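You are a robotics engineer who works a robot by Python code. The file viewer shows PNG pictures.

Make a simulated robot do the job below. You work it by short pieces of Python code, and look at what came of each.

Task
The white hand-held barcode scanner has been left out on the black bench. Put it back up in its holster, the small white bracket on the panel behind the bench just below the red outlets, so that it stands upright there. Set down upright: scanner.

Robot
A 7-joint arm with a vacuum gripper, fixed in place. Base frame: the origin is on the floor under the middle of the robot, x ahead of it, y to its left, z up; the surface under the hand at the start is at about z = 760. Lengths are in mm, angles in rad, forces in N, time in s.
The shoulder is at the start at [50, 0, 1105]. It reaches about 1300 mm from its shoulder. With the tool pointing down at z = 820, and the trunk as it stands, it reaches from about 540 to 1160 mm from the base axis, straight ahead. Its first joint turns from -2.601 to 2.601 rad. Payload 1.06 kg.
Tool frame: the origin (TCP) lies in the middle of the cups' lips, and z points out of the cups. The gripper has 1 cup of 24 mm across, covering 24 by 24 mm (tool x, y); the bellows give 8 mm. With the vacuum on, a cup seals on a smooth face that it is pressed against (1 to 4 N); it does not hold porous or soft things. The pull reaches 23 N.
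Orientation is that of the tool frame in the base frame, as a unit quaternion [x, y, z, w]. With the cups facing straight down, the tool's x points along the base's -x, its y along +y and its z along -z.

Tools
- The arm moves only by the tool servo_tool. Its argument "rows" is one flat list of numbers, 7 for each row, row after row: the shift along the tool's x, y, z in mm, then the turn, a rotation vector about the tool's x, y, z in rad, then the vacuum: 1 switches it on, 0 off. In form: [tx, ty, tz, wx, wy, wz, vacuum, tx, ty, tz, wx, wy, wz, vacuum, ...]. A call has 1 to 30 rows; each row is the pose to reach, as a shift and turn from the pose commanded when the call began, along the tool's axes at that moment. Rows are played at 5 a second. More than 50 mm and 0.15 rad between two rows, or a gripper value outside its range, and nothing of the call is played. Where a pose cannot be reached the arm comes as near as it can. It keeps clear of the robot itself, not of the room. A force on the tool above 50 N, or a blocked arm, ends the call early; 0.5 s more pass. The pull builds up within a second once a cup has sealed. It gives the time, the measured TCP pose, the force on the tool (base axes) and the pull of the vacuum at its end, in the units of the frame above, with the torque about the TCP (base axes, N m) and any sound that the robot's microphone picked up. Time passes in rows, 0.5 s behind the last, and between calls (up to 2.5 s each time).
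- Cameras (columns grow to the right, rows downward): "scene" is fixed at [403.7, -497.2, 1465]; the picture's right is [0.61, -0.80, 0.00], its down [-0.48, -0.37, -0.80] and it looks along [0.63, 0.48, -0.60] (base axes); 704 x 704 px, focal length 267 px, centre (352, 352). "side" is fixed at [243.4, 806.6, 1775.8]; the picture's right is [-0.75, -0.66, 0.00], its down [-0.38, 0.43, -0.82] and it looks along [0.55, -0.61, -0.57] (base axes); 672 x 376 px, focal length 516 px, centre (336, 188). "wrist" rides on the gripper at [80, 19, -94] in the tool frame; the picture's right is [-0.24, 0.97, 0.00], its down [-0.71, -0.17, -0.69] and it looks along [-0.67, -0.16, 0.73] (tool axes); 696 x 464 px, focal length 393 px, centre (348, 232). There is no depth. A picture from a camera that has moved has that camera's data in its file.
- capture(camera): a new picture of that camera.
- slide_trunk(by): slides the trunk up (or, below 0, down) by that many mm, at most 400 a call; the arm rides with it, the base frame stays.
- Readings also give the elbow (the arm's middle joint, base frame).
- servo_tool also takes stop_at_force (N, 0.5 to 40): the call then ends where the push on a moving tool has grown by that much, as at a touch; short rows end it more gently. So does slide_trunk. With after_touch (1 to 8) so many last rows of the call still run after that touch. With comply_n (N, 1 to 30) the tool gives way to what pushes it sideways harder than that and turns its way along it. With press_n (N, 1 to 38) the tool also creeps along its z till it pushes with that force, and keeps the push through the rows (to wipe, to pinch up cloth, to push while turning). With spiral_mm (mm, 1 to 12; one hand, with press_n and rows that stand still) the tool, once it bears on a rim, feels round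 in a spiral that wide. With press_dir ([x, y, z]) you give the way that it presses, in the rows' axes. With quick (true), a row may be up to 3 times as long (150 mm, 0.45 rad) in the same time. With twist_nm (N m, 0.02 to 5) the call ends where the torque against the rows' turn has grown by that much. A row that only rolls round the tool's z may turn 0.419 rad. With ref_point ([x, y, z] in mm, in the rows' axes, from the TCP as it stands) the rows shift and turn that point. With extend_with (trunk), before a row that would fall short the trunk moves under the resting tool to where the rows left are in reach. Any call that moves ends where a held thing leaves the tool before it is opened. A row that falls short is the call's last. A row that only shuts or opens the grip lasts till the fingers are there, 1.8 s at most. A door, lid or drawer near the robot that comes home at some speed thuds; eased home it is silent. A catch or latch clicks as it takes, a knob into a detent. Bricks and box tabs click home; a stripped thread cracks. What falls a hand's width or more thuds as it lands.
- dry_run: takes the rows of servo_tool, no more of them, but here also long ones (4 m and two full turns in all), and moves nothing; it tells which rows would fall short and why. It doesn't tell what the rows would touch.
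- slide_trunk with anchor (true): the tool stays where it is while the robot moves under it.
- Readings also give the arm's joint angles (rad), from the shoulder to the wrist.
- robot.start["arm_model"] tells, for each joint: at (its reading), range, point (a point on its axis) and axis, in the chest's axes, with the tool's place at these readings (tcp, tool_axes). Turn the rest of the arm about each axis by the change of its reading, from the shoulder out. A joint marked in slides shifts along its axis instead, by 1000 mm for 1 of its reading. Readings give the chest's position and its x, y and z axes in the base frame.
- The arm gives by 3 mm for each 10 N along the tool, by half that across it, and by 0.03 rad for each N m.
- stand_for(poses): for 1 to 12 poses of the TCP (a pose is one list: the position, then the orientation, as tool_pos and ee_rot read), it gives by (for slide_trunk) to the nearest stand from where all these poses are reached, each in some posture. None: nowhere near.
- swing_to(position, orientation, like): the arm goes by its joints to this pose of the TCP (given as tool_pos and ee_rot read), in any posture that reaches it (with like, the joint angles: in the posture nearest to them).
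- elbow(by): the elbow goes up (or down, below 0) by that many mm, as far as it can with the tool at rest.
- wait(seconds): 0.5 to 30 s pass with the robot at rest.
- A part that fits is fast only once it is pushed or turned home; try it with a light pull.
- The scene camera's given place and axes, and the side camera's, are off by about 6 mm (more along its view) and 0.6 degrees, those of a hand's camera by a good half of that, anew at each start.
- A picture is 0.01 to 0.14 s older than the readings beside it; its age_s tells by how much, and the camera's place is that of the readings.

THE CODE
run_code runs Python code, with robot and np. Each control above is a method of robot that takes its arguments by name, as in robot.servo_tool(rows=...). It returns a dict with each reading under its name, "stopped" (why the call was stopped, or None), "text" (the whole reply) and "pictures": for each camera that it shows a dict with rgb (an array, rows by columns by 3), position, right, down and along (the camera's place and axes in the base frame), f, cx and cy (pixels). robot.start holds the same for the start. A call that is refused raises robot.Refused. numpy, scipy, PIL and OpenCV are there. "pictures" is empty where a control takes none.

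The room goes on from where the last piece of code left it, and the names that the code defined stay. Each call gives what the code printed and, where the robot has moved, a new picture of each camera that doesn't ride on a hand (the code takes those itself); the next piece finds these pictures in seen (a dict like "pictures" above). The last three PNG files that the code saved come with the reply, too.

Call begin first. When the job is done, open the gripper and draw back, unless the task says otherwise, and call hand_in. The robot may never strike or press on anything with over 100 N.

Request:
begin()

```text
The code runs in /workdir/runs/start0.
clock: 0.0
tool_pos: [716.0, 314.7, 1196.0]
ee_rot: [0.0, 1.0, 0.0, 0.0]
contact_force: [0.6, -0.6, 0.3]
moment: [-0.01, -0.03, 0.03]
pull: 0.1
joint angles: [-0.44, 1.939, 0.168, 0.141, 0.0, -1.939, 0.44]
elbow: [628.9, 273.7, 1350.7]
trunk travel left (down, up): [-600.0, 110.0]
chest position: [-0.4, -0.9, 1104.5]
chest axes: [[1.0, 0.0, 0.0], [0.0, 1.0, -0.0001], [0.0, 0.0001, 1.0]]
at 0 s; pictures: scene, side
```

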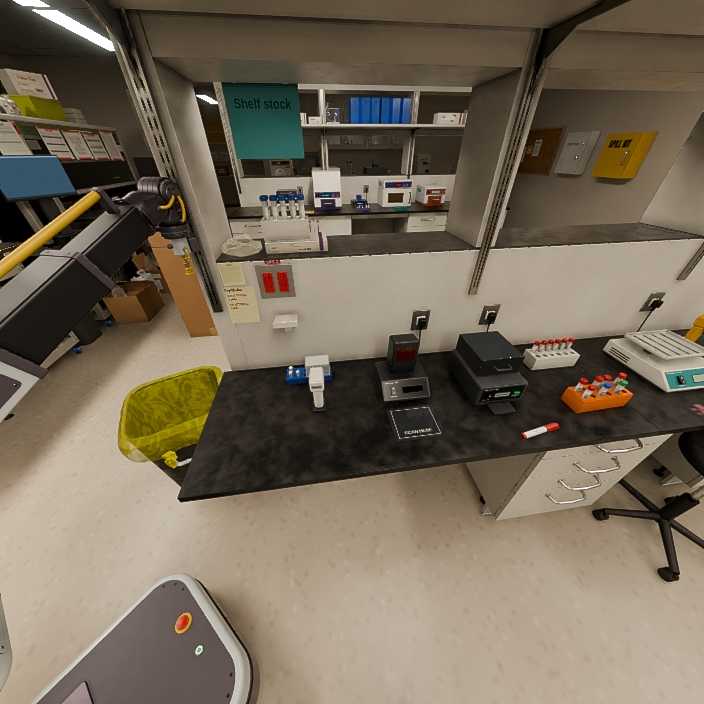

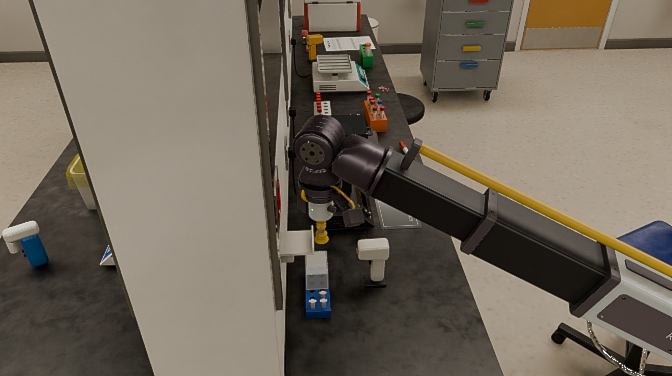

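```python
from PIL import Image
import json
print({k:v for k,v in robot.start.items() if k not in('pictures',)})
def save(p,name,box=None,s=1):
    im=Image.fromarray(np.asarray(p['rgb']).astype(np.uint8))
    if box: im=im.crop(box)
    if s!=1: im=im.resize((int(im.width*s),int(im.height*s)),Image.LANCZOS)
    im.save(name)
P0=robot.start['pictures']
for k,p in P0.items(): print(k,{a:b for a,b in p.items() if a!='rgb'})
w=robot.capture(camera='wrist')
print(w.keys()); w0=w['pictures']['wrist']; print({a:b for a,b in w0.items() if a!='rgb'})
save(w0,'w.png',s=1.5)
save(P0['scene'],'sc.png',(230,250,400,430),5)
save(P0['side'],'sd.png',(250,180,430,340),5)
```

```text
{'stopped': None, 'text': 'clock: 0.0\ntool_pos: [716.0, 314.7, 1196.0]\nee_rot: [0.0, 1.0, 0.0, 0.0]\ncontact_force: [0.6, -0.6, 0.3]\nmoment: [-0.01, -0.03, 0.03]\npull: 0.1\njoint angles: [-0.44, 1.939, 0.168, 0.141, 0.0, -1.939, 0.44]\nelbow: [628.9, 273.7, 1350.7]\ntrunk travel left (down, up): [-600.0, 110.0]\nchest position: [-0.4, -0.9, 1104.5]\nchest axes: [[1.0, 0.0, 0.0], [0.0, 1.0, -0.0001], [0.0, 0.0001, 1.0]]', 'clock': 0.0, 'tool_pos': [716.0, 314.7, 1196.0], 'ee_rot': [0.0, 1.0, 0.0, 0.0], 'contact_force': [0.6, -0.6, 0.3], 'moment': [-0.01, -0.03, 0.03], 'pull': 0.1, 'joint angles': [-0.44, 1.939, 0.168, 0.141, 0.0, -1.939, 0.44], 'elbow': [628.9, 273.7, 1350.7], 'trunk travel left (down, up)': [-600.0, 110.0], 'chest position': [-0.4, -0.9, 1104.5], 'chest axes': [[1.0, 0.0, 0.0], [0.0, 1.0, -0.0001], [0.0, 0.0001, 1.0]], 'arm_model': {'at': [-0.44035, 1.93871, 0.16842, 0.14155, 0.0, -1.93871, 0.44035], 'range': [[-2.56563, 2.56563], [0.66323, 2.40855], [0.0, 0.31416], [0.0, 0.31416], [-2.86234, 2.86234], [-2.00713, 2.00713], [-3.00197, 3.00197]], 'point': [[50.0, -0.1, -129.9], [50.0, -0.1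, 0.1], [496.0, 210.0, 190.2], [632.3, 274.3, 248.2], [632.3, 274.3, 248.2], [716.7, 314.0, 284.2], [716.7, 314.0, 219.2]], 'axis': [[0.0, 0.0001, -1.0], [0.4263, -0.9046, -0.0001], [0.844, 0.3977, 0.3597], [0.844, 0.3977, 0.3597], [0.844, 0.3977, 0.3597], [0.4263, -0.9046, -0.0001], [0.0001, 0.0001, -1.0]], 'slides': [False, False, True, True, False, False, False], 'tcp': [716.7, 314.1, 91.2], 'tool_axes': [[-1.0, 0.0, -0.0001], [0.0, 1.0, 0.0001], [0.0001, 0.0001, -1.0]]}}
scene {'position': array([ 403.7, -497.2, 1465. ]), 'right': array([ 0.6059, -0.7956,  0.    ]), 'down': array([-0.4813, -0.3665, -0.7963]), 'along': array([ 0.6335,  0.4824, -0.6049]), 'f': 266.9, 'cx': 352.0, 'cy': 352.0, 'age_s': 0.046}
wrist {'position': array([ 636.4,  333.1, 1290.2]), 'right': array([2.366e-01, 9.716e-01, 8.000e-04]), 'down': array([ 0.708 , -0.173 ,  0.6847]), 'along': array([ 0.6654, -0.1615, -0.7288]), 'f': 392.6, 'cx': 348.0, 'cy': 232.0, 'age_s': 0.037}
side {'position': array([ 243.4,  806.6, 1775.8]), 'right': array([-0.7473, -0.6645,  0.    ]), 'down': array([-0.3797,  0.4269, -0.8207]), 'along': array([ 0.5454, -0.6133, -0.5713]), 'f': 516.5, 'cx': 336.0, 'cy': 188.0, 'age_s': 0.034}
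dict_keys(['stopped', 'text', 'taken', 'pictures'])
{'position': array([ 636.4,  333.1, 1290.2]), 'right': array([2.366e-01, 9.716e-01, 8.000e-04]), 'down': array([ 0.708 , -0.173 ,  0.6847]), 'along': array([ 0.6654, -0.1615, -0.7288]), 'f': 392.6, 'cx': 348.0, 'cy': 232.0, 'age_s': 0.037}
at 0 s; pictures: w.png, sc.png, sd.png
```

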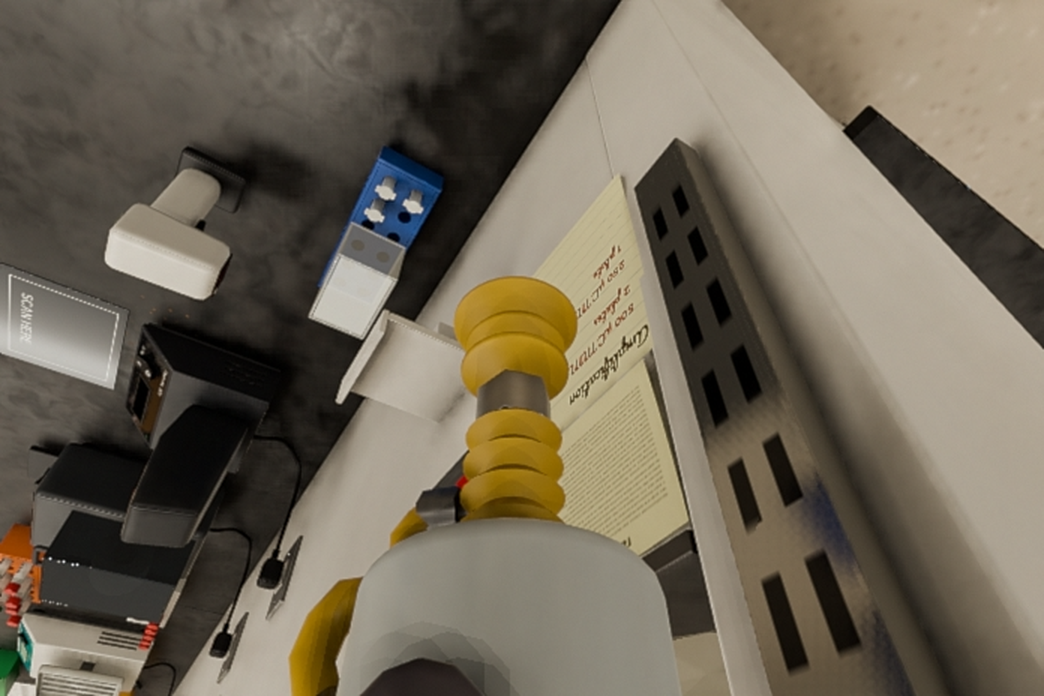

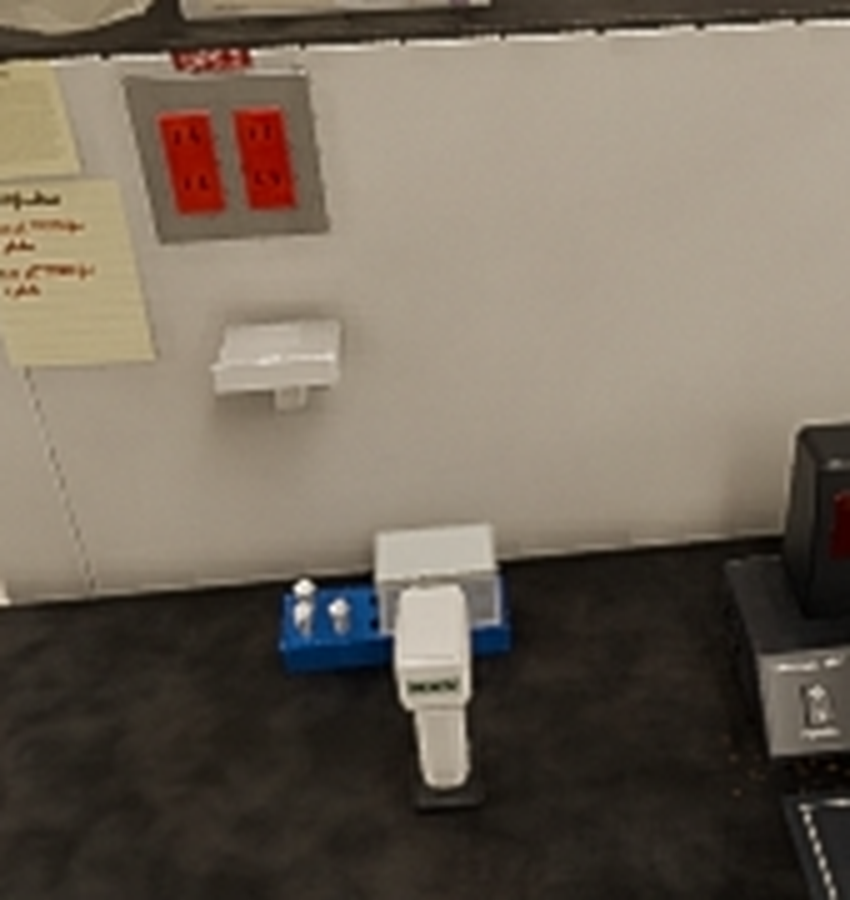

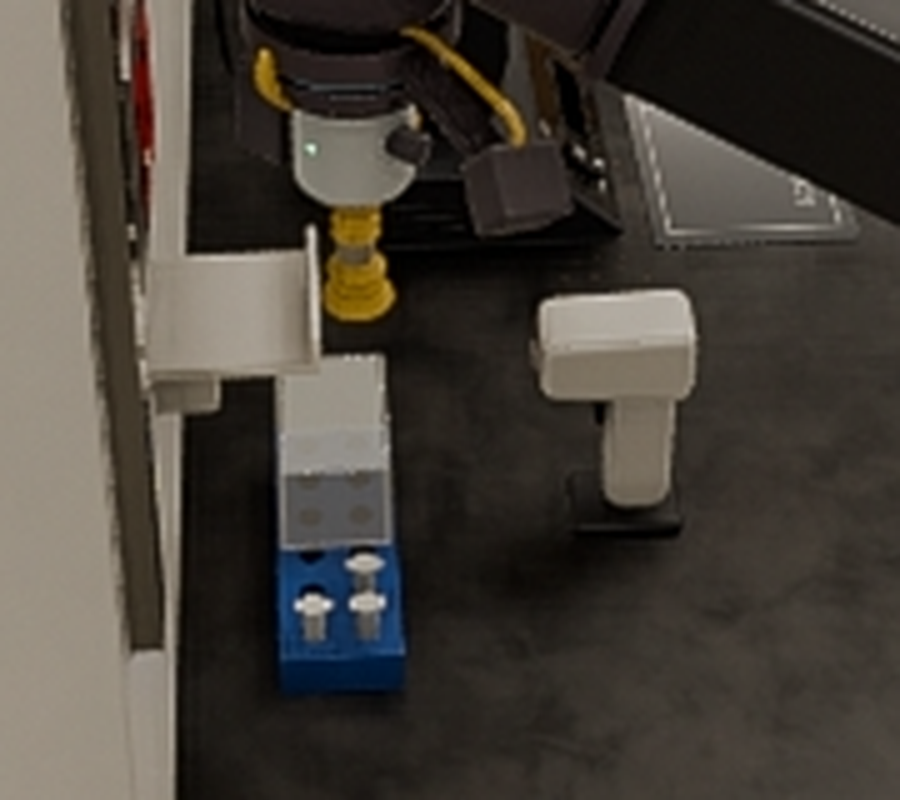

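```python
from scipy.spatial.transform import Rotation as R
def ray(p,u,v):
    d=np.array(p['along'])+np.array(p['right'])*(u-p['cx'])/p['f']+np.array(p['down'])*(v-p['cy'])/p['f']
    return np.array(p['position'],float),d/np.linalg.norm(d)
def tri(*obs):
    A=np.zeros((3,3));b=np.zeros(3);rs=[]
    for p,u,v in obs:
        o,d=ray(p,u,v);M=np.eye(3)-np.outer(d,d);A+=M;b+=M@o;rs.append((o,M))
    x=np.linalg.solve(A,b)
    return x.round(1),[round(float(np.linalg.norm(M@(x-o))),1) for o,M in rs]
def onz(p,u,v,z):
    o,d=ray(p,u,v);return (o+d*(z-o[2])/d[2]).round(1)
def proj(p,x):
    d=np.array(x,float)-p['position'];z=d@p['along']
    return np.array([p['cx']+p['f']*(d@p['right'])/z,p['cy']+p['f']*(d@p['down'])/z]).round(1)
S=P0['scene'];D=P0['side']
sc=lambda x,y:(S,230+x/5,250+y/5)
sd=lambda x,y:(D,250+x/5,180+y/5)
wr=lambda x,y:(w0,x/1.5,y/1.5)
print('head top',tri(sc(433,622),sd(617,318),wr(165,255)))
print('lip left top',tri(sc(213,367),sd(318,345),wr(385,312)))
print('lip right top',tri(sc(339,355),sd(312,227),wr(336,402)))
print('shelf back right',tri(sc(339,322),sd(160,256),wr(440,421)))
print('shelf back left',tri(sc(228,326),sd(148,377)))
print('wall/bench', onz(*sc(0,607),760),onz(*sc(780,537),760),onz(*sd(180,790),760),onz(*sd(188,250),760))
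print('foot',onz(*sc(415,808),760),onz(*sc(483,803),760),onz(*sd(572,535),760),onz(*sd(683,535),760))
```

```text
head top (array([842. , -18.4, 888.2]), [1.9, 6.2, 7.9])
lip left top (array([858.7, 187. , 996.5]), [0.4, 4.9, 5.1])
lip right top (array([ 919.9,  126.2, 1000.8]), [2.2, 2.8, 2.8])
shelf back right (array([971.4, 182.6, 986.8]), [4.2, 2.0, 3.3])
shelf back left (array([915.6, 241.5, 984.7]), [0.9, 0.9])
wall/bench [745.7 374.4 760. ] [1199.4  -73.   760. ] [880.1 273.4 760. ] [1174.   -15.4  760. ]
foot [797.7 -31.7 760. ] [828.8 -65.3 760. ] [845.   14.7 760. ] [800.2 -25.1 760. ]
at 0 s; pictures: none, as the robot has not moved
```

```python
st={'pos':np.array(robot.start['tool_pos']),'R':R.from_quat(robot.start['ee_rot']),'vac':0}
def upd(r):
    st['pos']=np.array(r['tool_pos']);st['R']=R.from_quat(r['ee_rot']);st['last']=r
def show(r):
    print({k:r.get(k) for k in('clock','tool_pos','ee_rot','contact_force','moment','pull','joint angles','stopped','sound') if k in r})
def Rdown(yaw_deg):
    return R.from_euler('z',yaw_deg,degrees=True)*R.from_quat([0,1,0,0])
cmd={'pos':st['pos'].copy(),'R':st['R']}
def mkrows(pos,Rt,step=30,astep=0.1,vac=None,hold=0,frm=None):
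    p0,R0=(frm or (st['pos'],st['R']))
    d=R0.inv().apply(np.array(pos,float)-p0);w=(R0.inv()*Rt).as_rotvec()
    n=int(max(1,np.ceil(np.linalg.norm(d)/step),np.ceil(np.linalg.norm(w)/astep)))
    v=st['vac'] if vac is None else vac
    rows=[list(d*i/n)+list(w*i/n)+[v] for i in range(1,n+1)]
    rows+= [rows[-1]]*hold
    return rows
def flat(rows): return [float(x) for r in rows for x in r]
def go(pos,Rt=None,step=30,astep=0.1,vac=None,hold=0,quiet=False,**kw):
    Rt=st['R'] if Rt is None else Rt
    rows=mkrows(pos,Rt,step,astep,vac,hold)
    assert len(rows)<=30,len(rows)
    r=robot.servo_tool(rows=flat(rows),**kw)
    if vac is not None: st['vac']=vac
    upd(r)
    if not quiet: show(r)
    return r
def dry(pos,Rt=None):
    Rt=st['R'] if Rt is None else Rt
    r=robot.dry_run(rows=flat(mkrows(pos,Rt,45,0.14)));print(r['text'])
def cap(c='wrist'): return robot.capture(camera=c)['pictures'][c]
dry([760,-60,1080],Rdown(45))
r=go([700,200,1196],Rdown(0))
r=go([780,-40,1080],Rdown(45))
print(r['text'])
w1=cap();save(w1,'w.png',s=1.5)
```

```text
every row is in reach
{'clock': 1.2, 'tool_pos': [701.7, 200.8, 1195.1], 'ee_rot': [0.0, 1.0, 0.001, 0.0], 'contact_force': [-0.6, 0.8, 0.2], 'moment': [0.0, 0.02, 0.03], 'pull': 0.0, 'joint angles': [-0.298, 1.965, 0.141, 0.115, 0.002, -1.963, 0.298], 'stopped': None}
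{'clock': 3.7, 'tool_pos': [779.0, -42.8, 1082.8], 'ee_rot': [-0.382, 0.924, -0.002, 0.001], 'contact_force': [0.4, 0.5, 0.9], 'moment': [-0.03, 0.0, 0.02], 'pull': 0.1, 'joint angles': [0.058, 1.801, 0.147, 0.122, -0.002, -1.798, -0.843], 'stopped': None}
clock: 3.7
tool_pos: [779.0, -42.8, 1082.8]
ee_rot: [-0.382, 0.924, -0.002, 0.001]
contact_force: [0.4, 0.5, 0.9]
moment: [-0.03, 0.0, 0.02]
pull: 0.1
joint angles: [0.058, 1.801, 0.147, 0.122, -0.002, -1.798, -0.843]
elbow: [681.7, -38.2, 1250.8]
joints allow a turn about the tool's z of: [3.84, -2.094]
trunk travel left (down, up): [-600.0, 110.0]
chest position: [-0.5, -0.9, 1104.5]
chest axes: [[1.0, 0.0, 0.0001], [0.0, 1.0, -0.0001], [-0.0001, 0.0001, 1.0]]
at 4 s; pictures: scene, side, w.png
```

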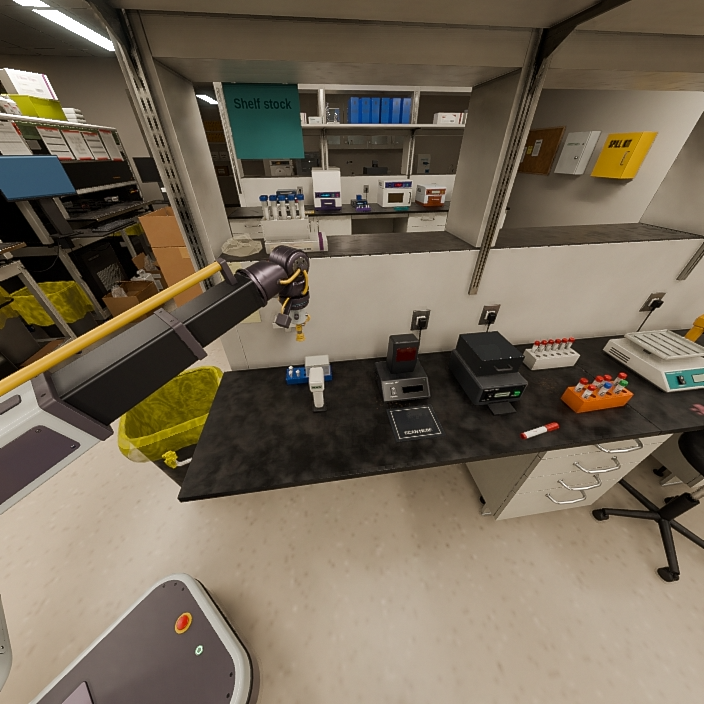

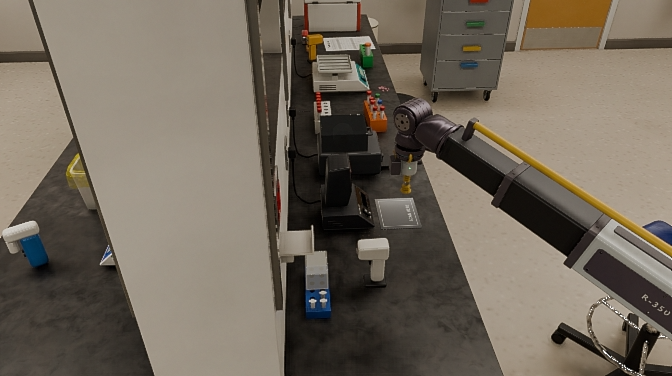

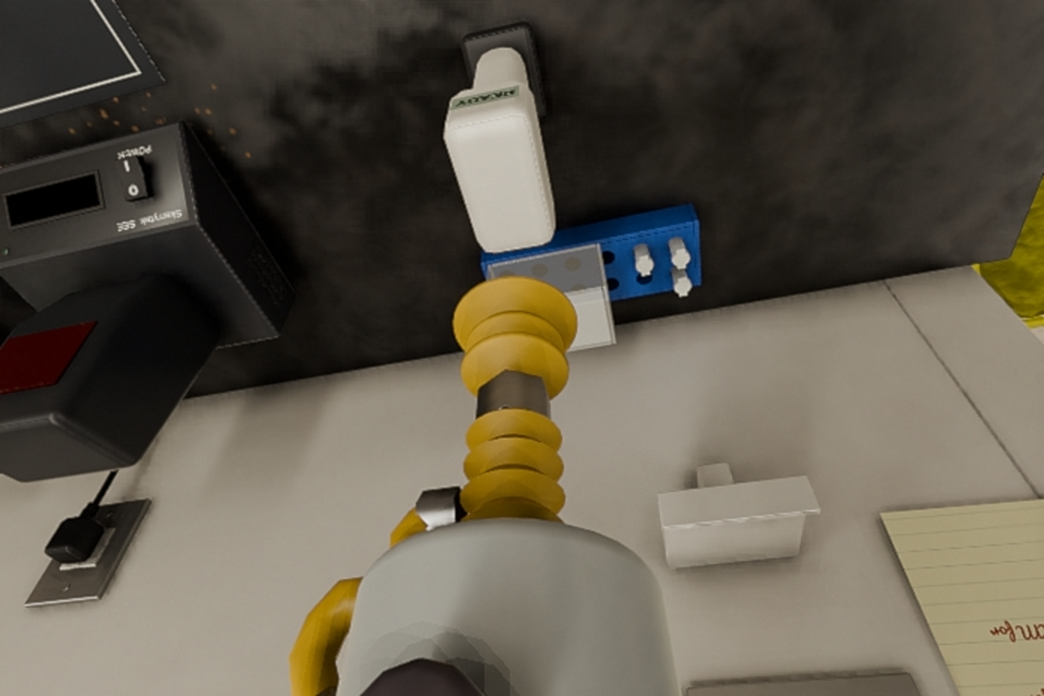

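```python
U=np.array([1,-1,0])/2**.5;N=np.array([1,1,0])/2**.5;Z=np.array([0,0,1.])
def un(x): x=np.array(x);return np.array([x@U,x@N,x[2]]).round(1)
def W(u,n,z): return u*U+n*N+z*Z
def settle(t=0.5):
    r=robot.wait(seconds=t);upd(r);return r
print(un([842,-18.4,888]),un([858.7,187,996]),un([919.9,126.2,1000]),un([971.4,182.6,986.8]))
go(W(608,470,950),Rdown(45),hold=2);settle();wA=cap();save(wA,'a.png',s=1.5)
go(W(500,540,950),Rdown(-40),hold=2);settle();wB=cap();save(wB,'b.png',s=1.5)
go(W(580,560,950),Rdown(-40),hold=2);settle();wC=cap();save(wC,'c.png',s=1.5)
```

```text
[608.4 582.4 888. ] [475.  739.4 996. ] [ 561.2  739.7 1000. ] [557.8 816.  986.8]
{'clock': 5.2, 'tool_pos': [760.7, -97.6, 949.2], 'ee_rot': [-0.382, 0.924, 0.003, 0.0], 'contact_force': [0.2, 0.3, 0.6], 'moment': [0.0, -0.02, -0.02], 'pull': 0.1, 'joint angles': [0.138, 1.623, 0.131, 0.108, 0.005, -1.627, -0.922], 'stopped': None}
{'clock': 9.2, 'tool_pos': [735.6, 30.3, 947.8], 'ee_rot': [0.341, 0.94, -0.004, 0.0], 'contact_force': [-0.1, 0.4, -0.3], 'moment': [-0.01, 0.0, -0.02], 'pull': 0.0, 'joint angles': [-0.045, 1.625, 0.115, 0.094, -0.007, -1.627, 0.742], 'stopped': None}
{'clock': 10.9, 'tool_pos': [807.2, -14.1, 950.4], 'ee_rot': [0.341, 0.94, 0.0, 0.002], 'contact_force': [0.0, -0.5, -0.2], 'moment': [0.03, -0.01, 0.0], 'pull': 0.1, 'joint angles': [0.017, 1.623, 0.15, 0.127, -0.002, -1.618, 0.677], 'stopped': None}
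at 11 s; pictures: scene, side, a.png, b.png, c.png
```

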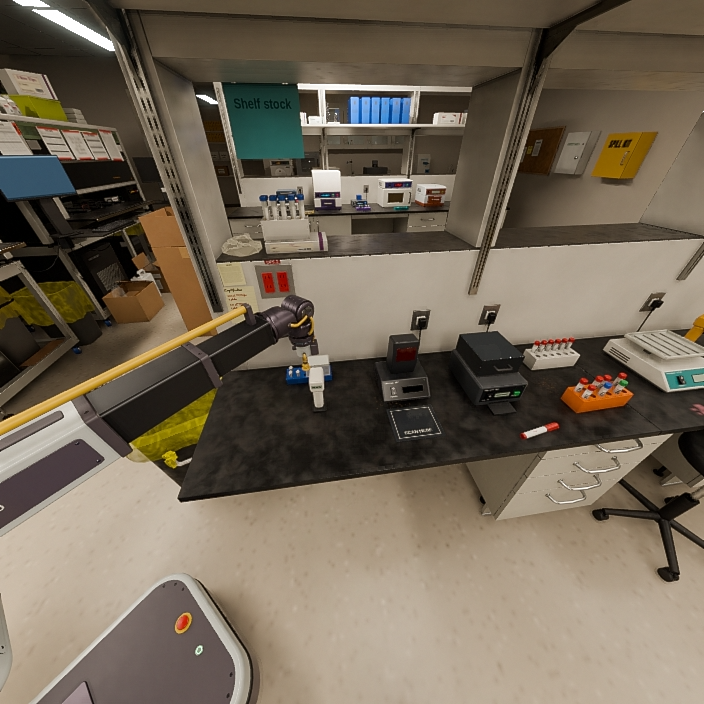

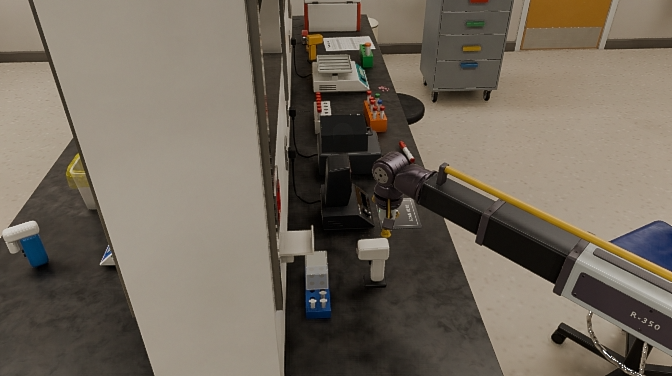

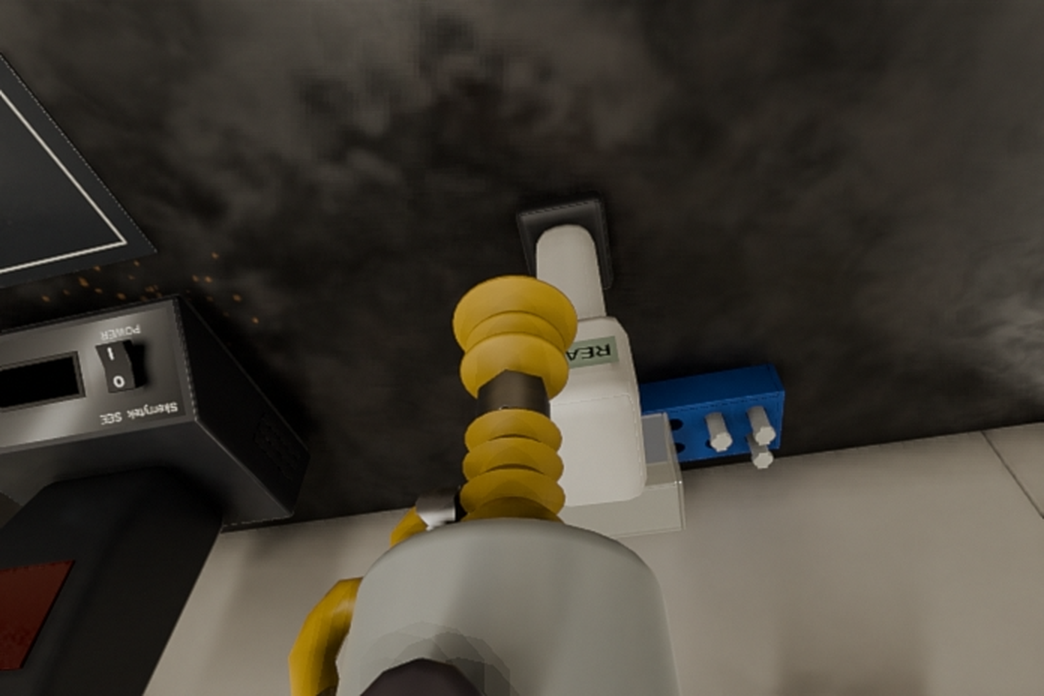

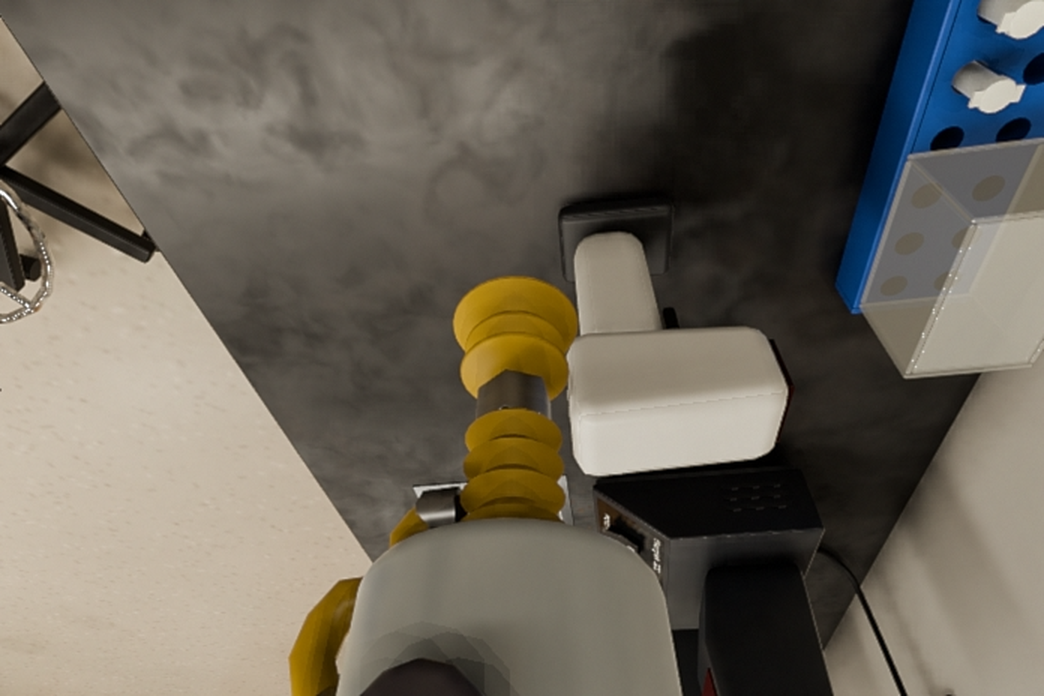

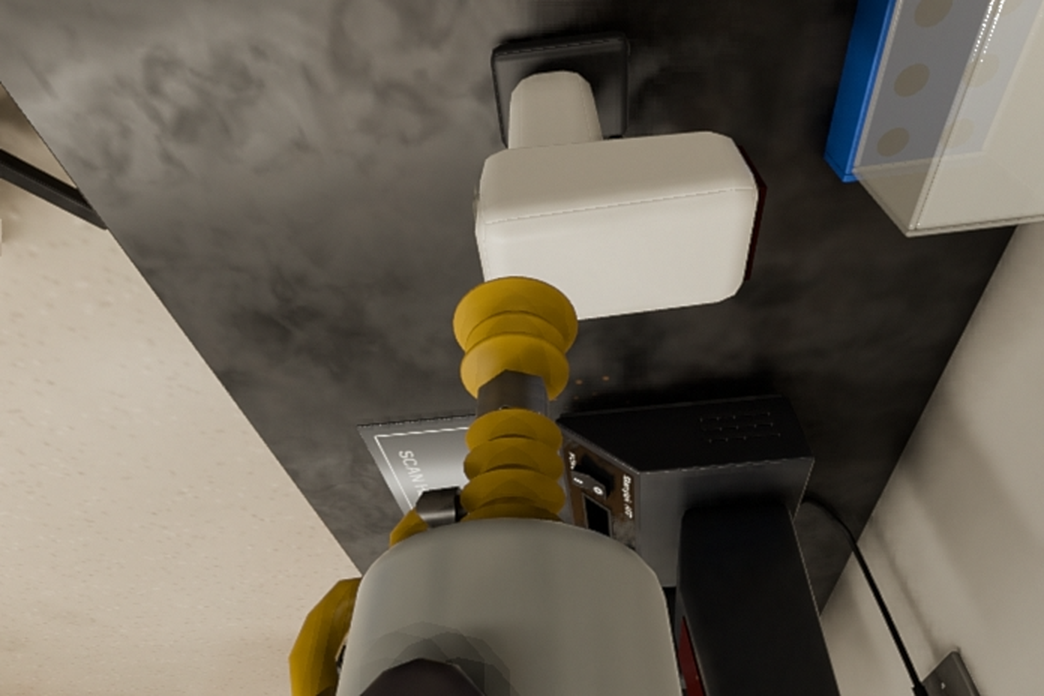

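```python
from PIL import ImageDraw
def zoom(p,name,box,s,gamma=1,grid=20,pts=None,lines=None):
    a=(np.asarray(p['rgb'])/255.)**gamma*255
    im=Image.fromarray(a.astype(np.uint8)).crop(box)
    im=im.resize((im.width*s,im.height*s),Image.BICUBIC);d=ImageDraw.Draw(im)
    T=lambda q:((q[0]-box[0])*s,(q[1]-box[1])*s)
    if grid:
        for x in range((box[0]//grid+1)*grid,box[2],grid):
            d.line([T((x,box[1])),(T((x,0))[0],8)],fill=(0,255,255));d.text((T((x,0))[0]+2,8),str(x),fill=(0,255,255))
        for y in range((box[1]//grid+1)*grid,box[3],grid):
            d.line([T((box[0],y)),(8,T((0,y))[1])],fill=(0,255,255));d.text((10,T((0,y))[1]-4),str(y),fill=(0,255,255))
    for x in pts or []:
        q=T(proj(p,x));d.ellipse([q[0]-3,q[1]-3,q[0]+3,q[1]+3],outline=(255,0,0))
    for L in lines or []:
        d.line([T(proj(p,x)) for x in L],fill=(0,255,0))
    im.save(name)
zoom(wA,'a.png',(300,110,460,350),5,0.6)
zoom(wB,'b.png',(350,110,550,330),5,0.6)
zoom(wC,'c.png',(300,10,530,230),5,0.6)
```

```text
at 11 s; pictures: a.png, b.png, c.png
```

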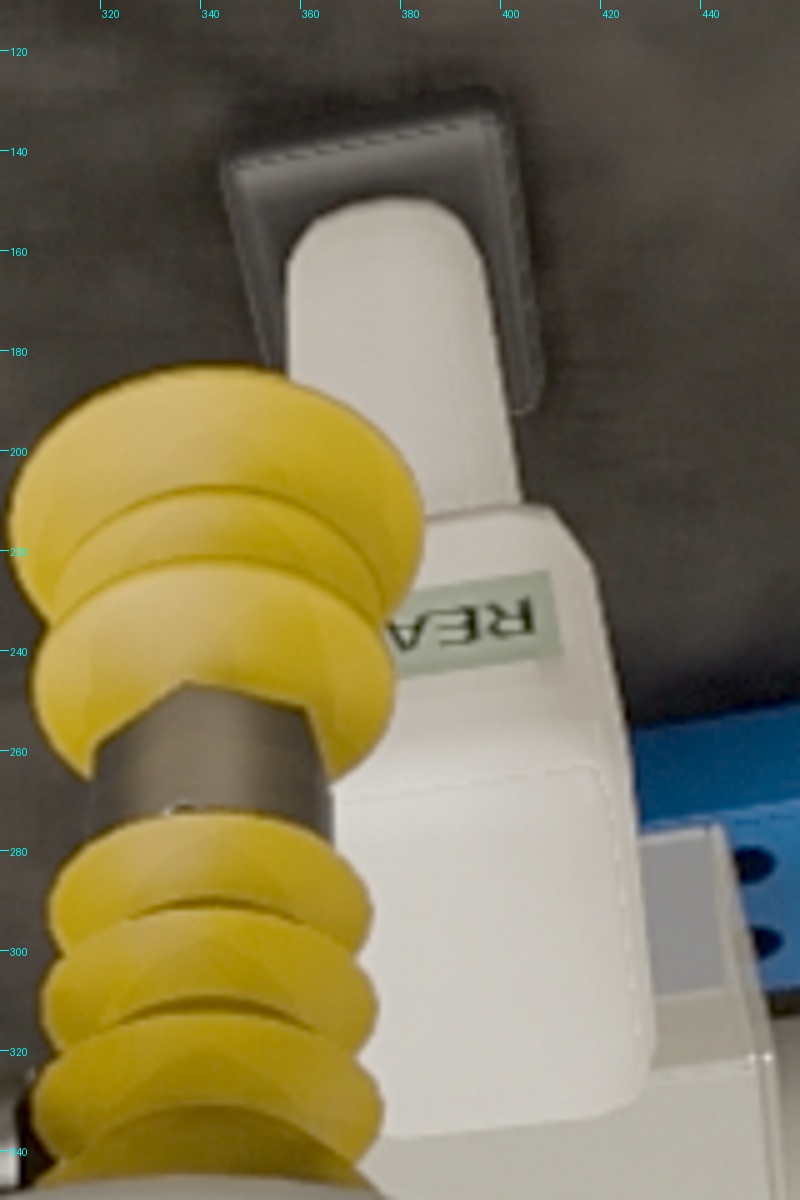

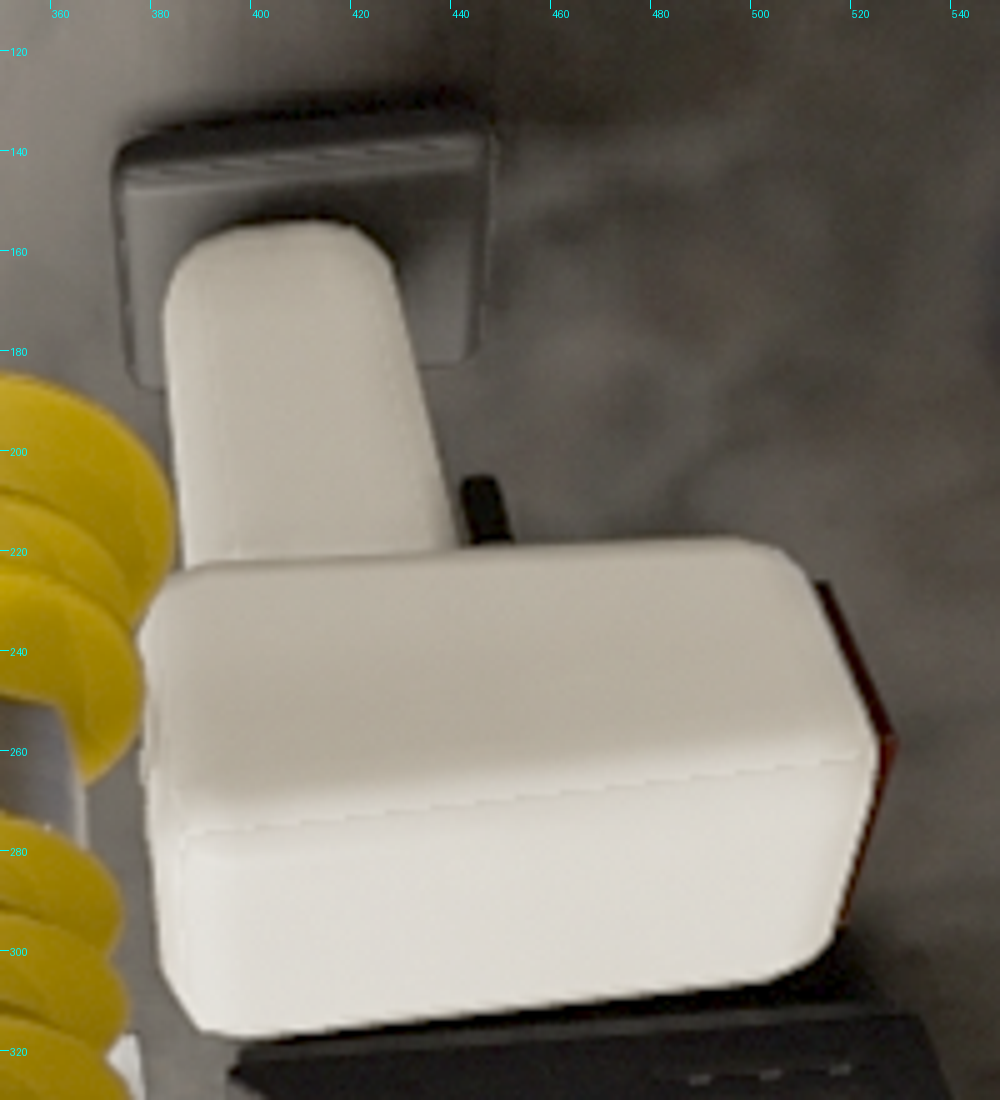

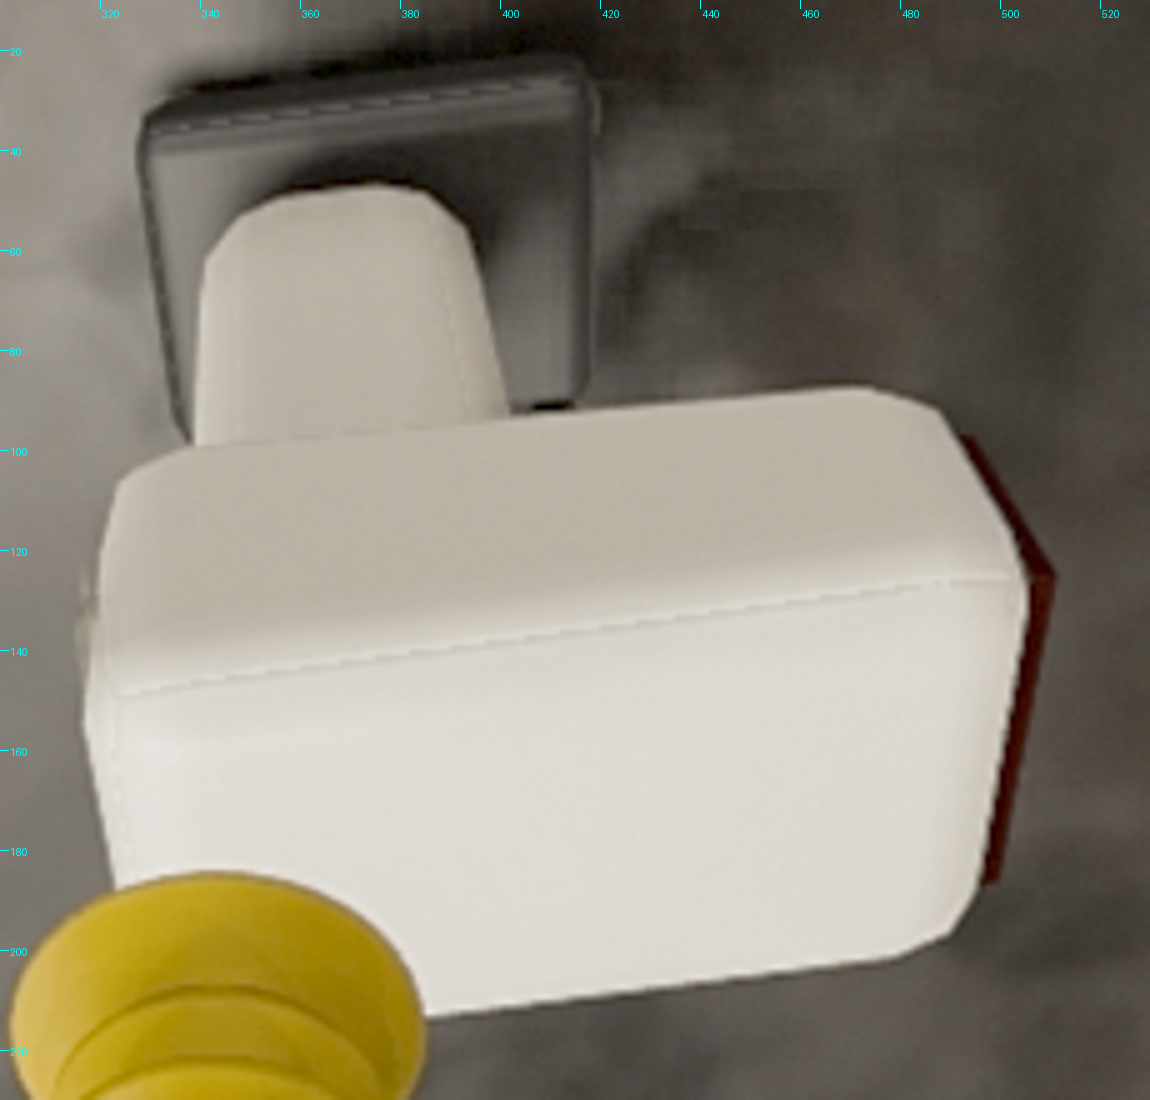

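```python
a=lambda x,y:(wA,300+x/5,110+y/5)
b=lambda x,y:(wB,350+x/5,110+y/5)
c=lambda x,y:(wC,300+x/5,10+y/5)
def T(n,*o):
    x,e=tri(*o);print(n,un(x),e);return x
T('foot back-left top',a(497,124),b(118,178),c(143,138))
T('foot front-left top',b(490,143),c(590,84),a(538,405))
T('foot front-right top',b(475,360),c(588,400))
T('foot back-right top',a(226,167),b(133,387))
T('window top left',b(893,740),c(1054,574))
T('window bottom left',b(828,583),c(974,436))
T('window top right',b(847,925),c(997,882))
T('head edge back left',b(185,836),c(120,695),a(598,765))
T('head edge front left',b(858,757),c(1010,580))
for z in (885,890):
  print(z,[un(onz(*q,z)) for q in (b(230,1037),b(760,982),c(430,1018),c(890,958),b(185,836),b(858,757),c(120,695),c(1010,580))])
for z in (768,770):
  print(z,[un(onz(*q,z)) for q in (a(226,167),a(497,124),b(118,178),b(490,143),b(475,360),b(133,387),c(143,138),c(590,84),c(588,400))])
```

```text
foot back-left top [582.1 548.3 769.3] [1.3, 0.5, 1.7]
foot front-left top [584.2 606.3 768. ] [1.2, 1.3, 0.5]
foot front-right top [621.6 603.9 775.8] [0.0, 0.0]
foot back-right top [626.2 547.  766.8] [0.4, 0.4]
window top left [585.9 626.8 897.6] [0.2, 0.2]
window bottom left [585.2 626.9 873.3] [0.0, 0.0]
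window top right [615.7 625.3 899.7] [0.1, 0.1]
head edge back left [585.1 549.9 901.7] [0.7, 1.6, 0.9]
head edge front left [583.6 621.7 901.5] [0.3, 0.3]
885 [array([650.1, 552.3, 885. ]), array([647.1, 623.2, 885. ]), array([637.2, 572.6, 885. ]), array([636.1, 620.7, 885. ]), array([606.3, 549.4, 885. ]), array([603. , 629.3, 885. ]), array([593.3, 547.2, 885. ]), array([593.5, 627.8, 885. ])]
890 [array([642.8, 552.3, 890. ]), array([639.9, 621.1, 890. ]), array([632.9, 572.6, 890. ]), array([631.7, 619.1, 890. ]), array([600.3, 549.6, 890. ]), array([597.1, 626.9, 890. ]), array([590.4, 548.1, 890. ]), array([590.4, 626.1, 890. ])]
768 [array([626.3, 546.7, 768. ]), array([583.3, 549.5, 768. ]), array([583.4, 548.4, 768. ]), array([585.6, 606.8, 768. ]), array([627.6, 605.4, 768. ]), array([624.9, 546.9, 768. ]), array([580.8, 547.7, 768. ]), array([582.8, 606.3, 768. ]), array([625.2, 604.9, 768. ])]
770 [array([626. , 545.5, 770. ]), array([583.3, 548.4, 770. ]), array([582.2, 548.4, 770. ]), array([584.3, 606.3, 770. ]), array([626. , 604.9, 770. ]), array([623.4, 546.9, 770. ]), array([580.2, 547.9, 770. ]), array([582.2, 606. , 770. ]), array([624.2, 604.6, 770. ])]
at 11 s; pictures: none, as the robot has not moved
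```

```python
go(W(600,540,1010),Rdown(45),quiet=True)
go(W(640,555,990),Rdown(130),hold=2);settle();wD=cap();save(wD,'a.png',s=1.5)
go(W(580,560,1060),Rdown(45),quiet=True)
go(W(560,680,1080),Rdown(45),hold=2);settle();wE=cap();save(wE,'b.png',s=1.5)
go(W(470,690,1100),Rdown(0),hold=2);settle();wF=cap();save(wF,'c.png',s=1.5)
```

```text
{'clock': 18.3, 'tool_pos': [845.0, -59.7, 990.2], 'ee_rot': [0.907, -0.422, -0.003, 0.002], 'contact_force': [0.2, 0.8, -0.9], 'moment': [0.0, 0.0, 0.0], 'pull': 0.1, 'joint angles': [0.075, 1.669, 0.171, 0.152, -0.002, -1.674, -2.344], 'stopped': None}
{'clock': 23.7, 'tool_pos': [879.0, 82.7, 1078.4], 'ee_rot': [-0.384, 0.923, 0.0, 0.003], 'contact_force': [0.6, 0.1, -0.4], 'moment': [0.03, -0.01, -0.05], 'pull': 0.0, 'joint angles': [-0.099, 1.77, 0.192, 0.176, 0.002, -1.765, -0.688], 'stopped': None}
{'clock': 26.4, 'tool_pos': [818.0, 157.9, 1103.2], 'ee_rot': [0.001, 1.0, 0.0, 0.0], 'contact_force': [0.3, 0.1, 0.1], 'moment': [0.03, 0.01, 0.01], 'pull': 0.1, 'joint angles': [-0.204, 1.812, 0.171, 0.155, -0.002, -1.812, 0.204], 'stopped': None}
at 27 s; pictures: scene, side, a.png, b.png, c.png
```

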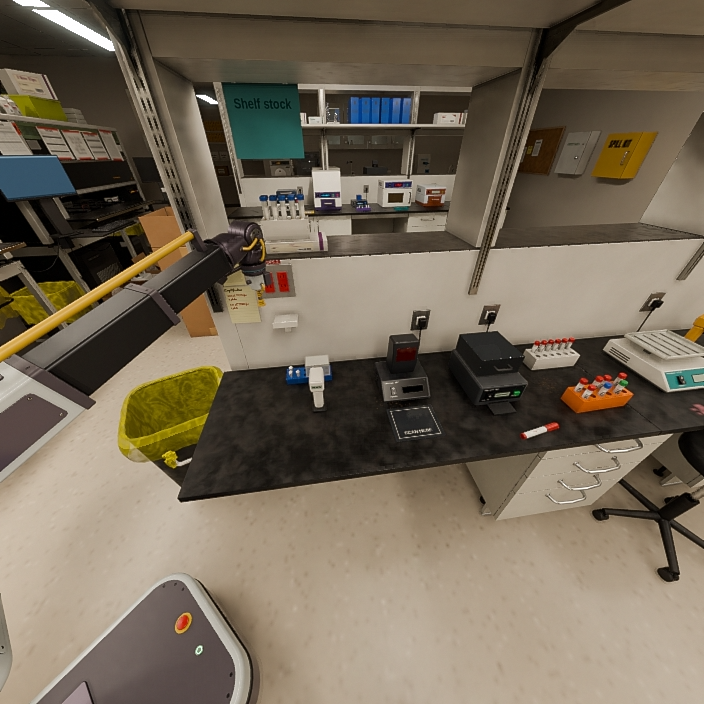

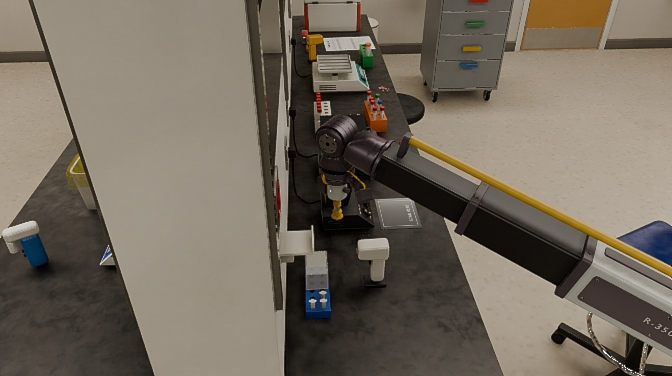

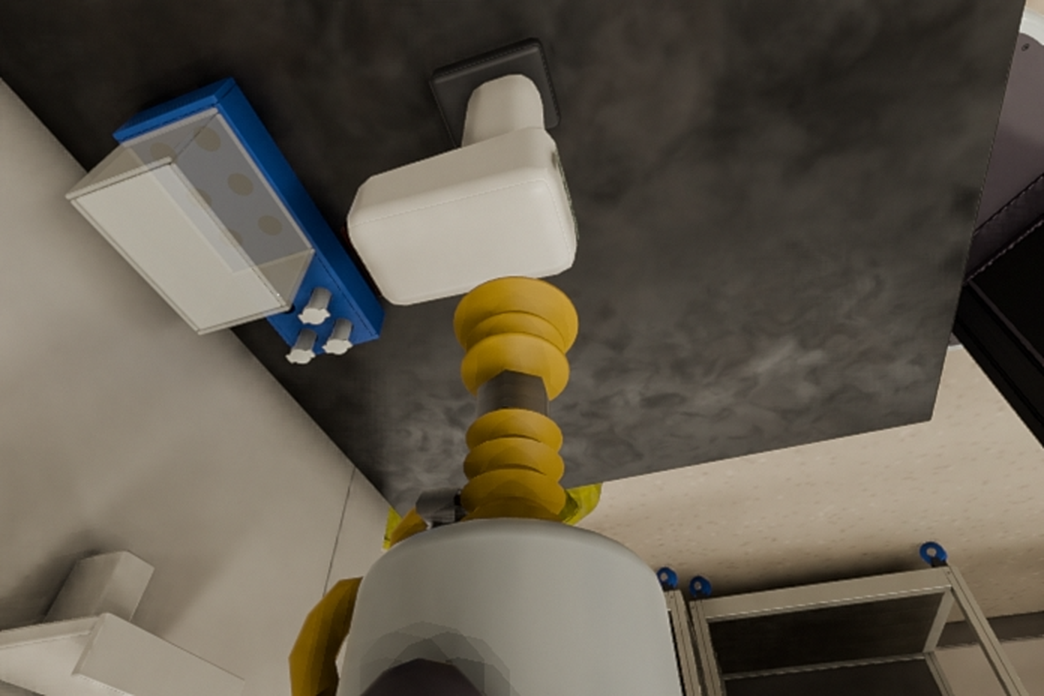

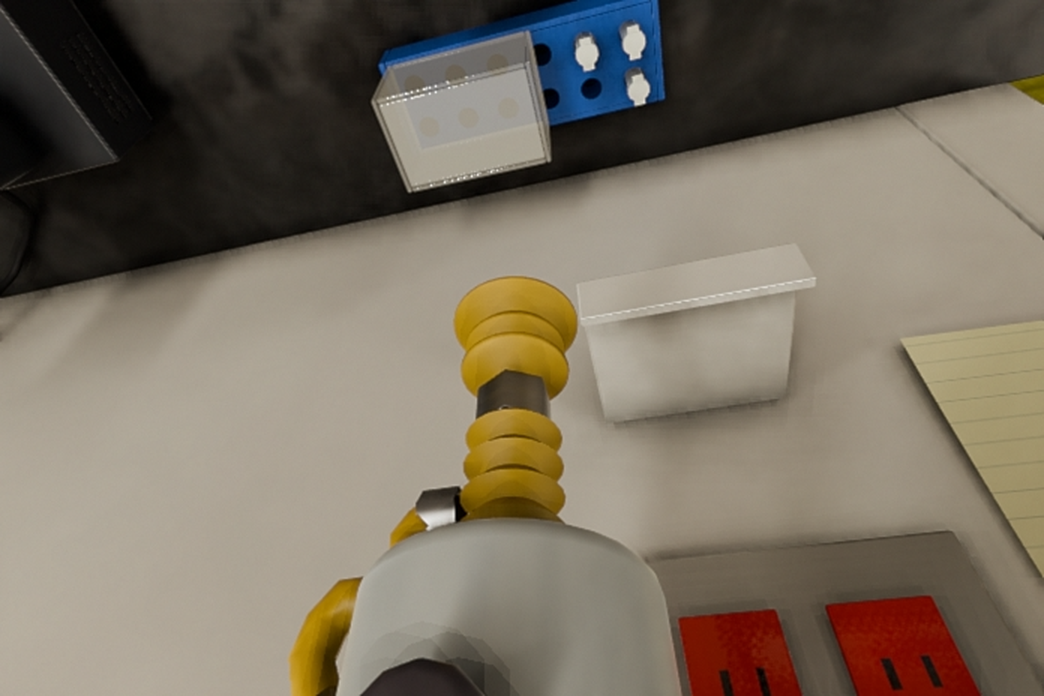

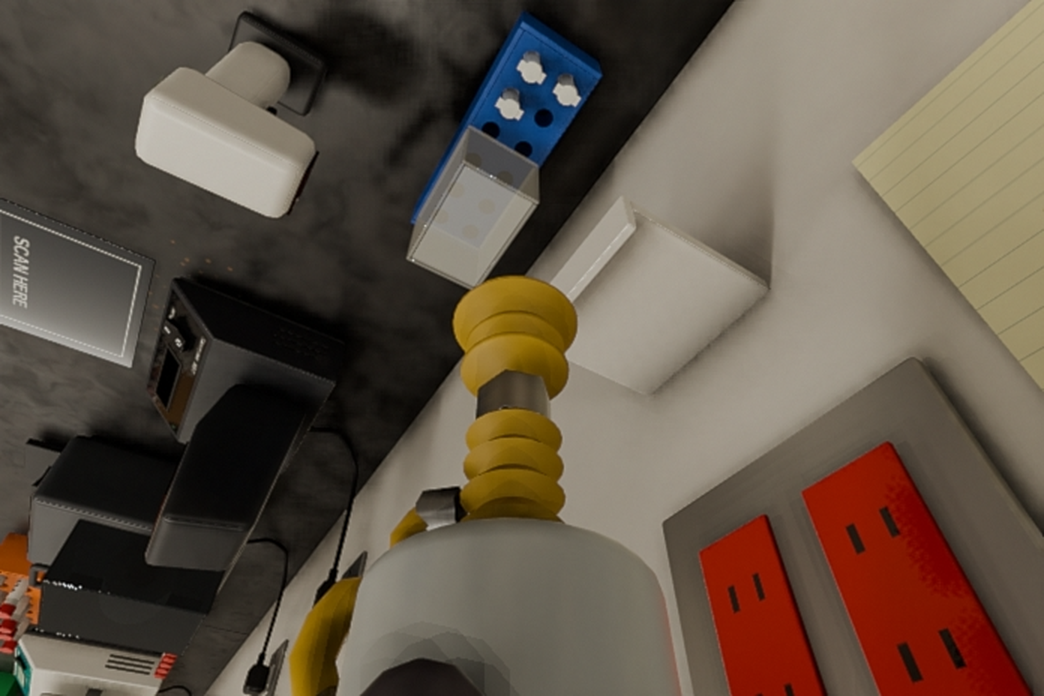

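```python
go(W(440,715,1070),Rdown(-35),hold=2);settle();wG=cap()
zoom(wE,'a.png',(370,140,560,300),6,1.3)
zoom(wF,'b.png',(340,110,530,280),6,1.3)
save(wG,'c.png',s=1.5)
```

```text
{'clock': 28.8, 'tool_pos': [815.6, 194.6, 1069.8], 'ee_rot': [0.3, 0.954, -0.003, -0.002], 'contact_force': [-0.1, -0.4, 0.5], 'moment': [0.01, 0.01, -0.01], 'pull': 0.1, 'joint angles': [-0.248, 1.768, 0.171, 0.155, -0.002, -1.773, 0.855], 'stopped': None}
at 29 s; pictures: scene, side, a.png, b.png, c.png
```

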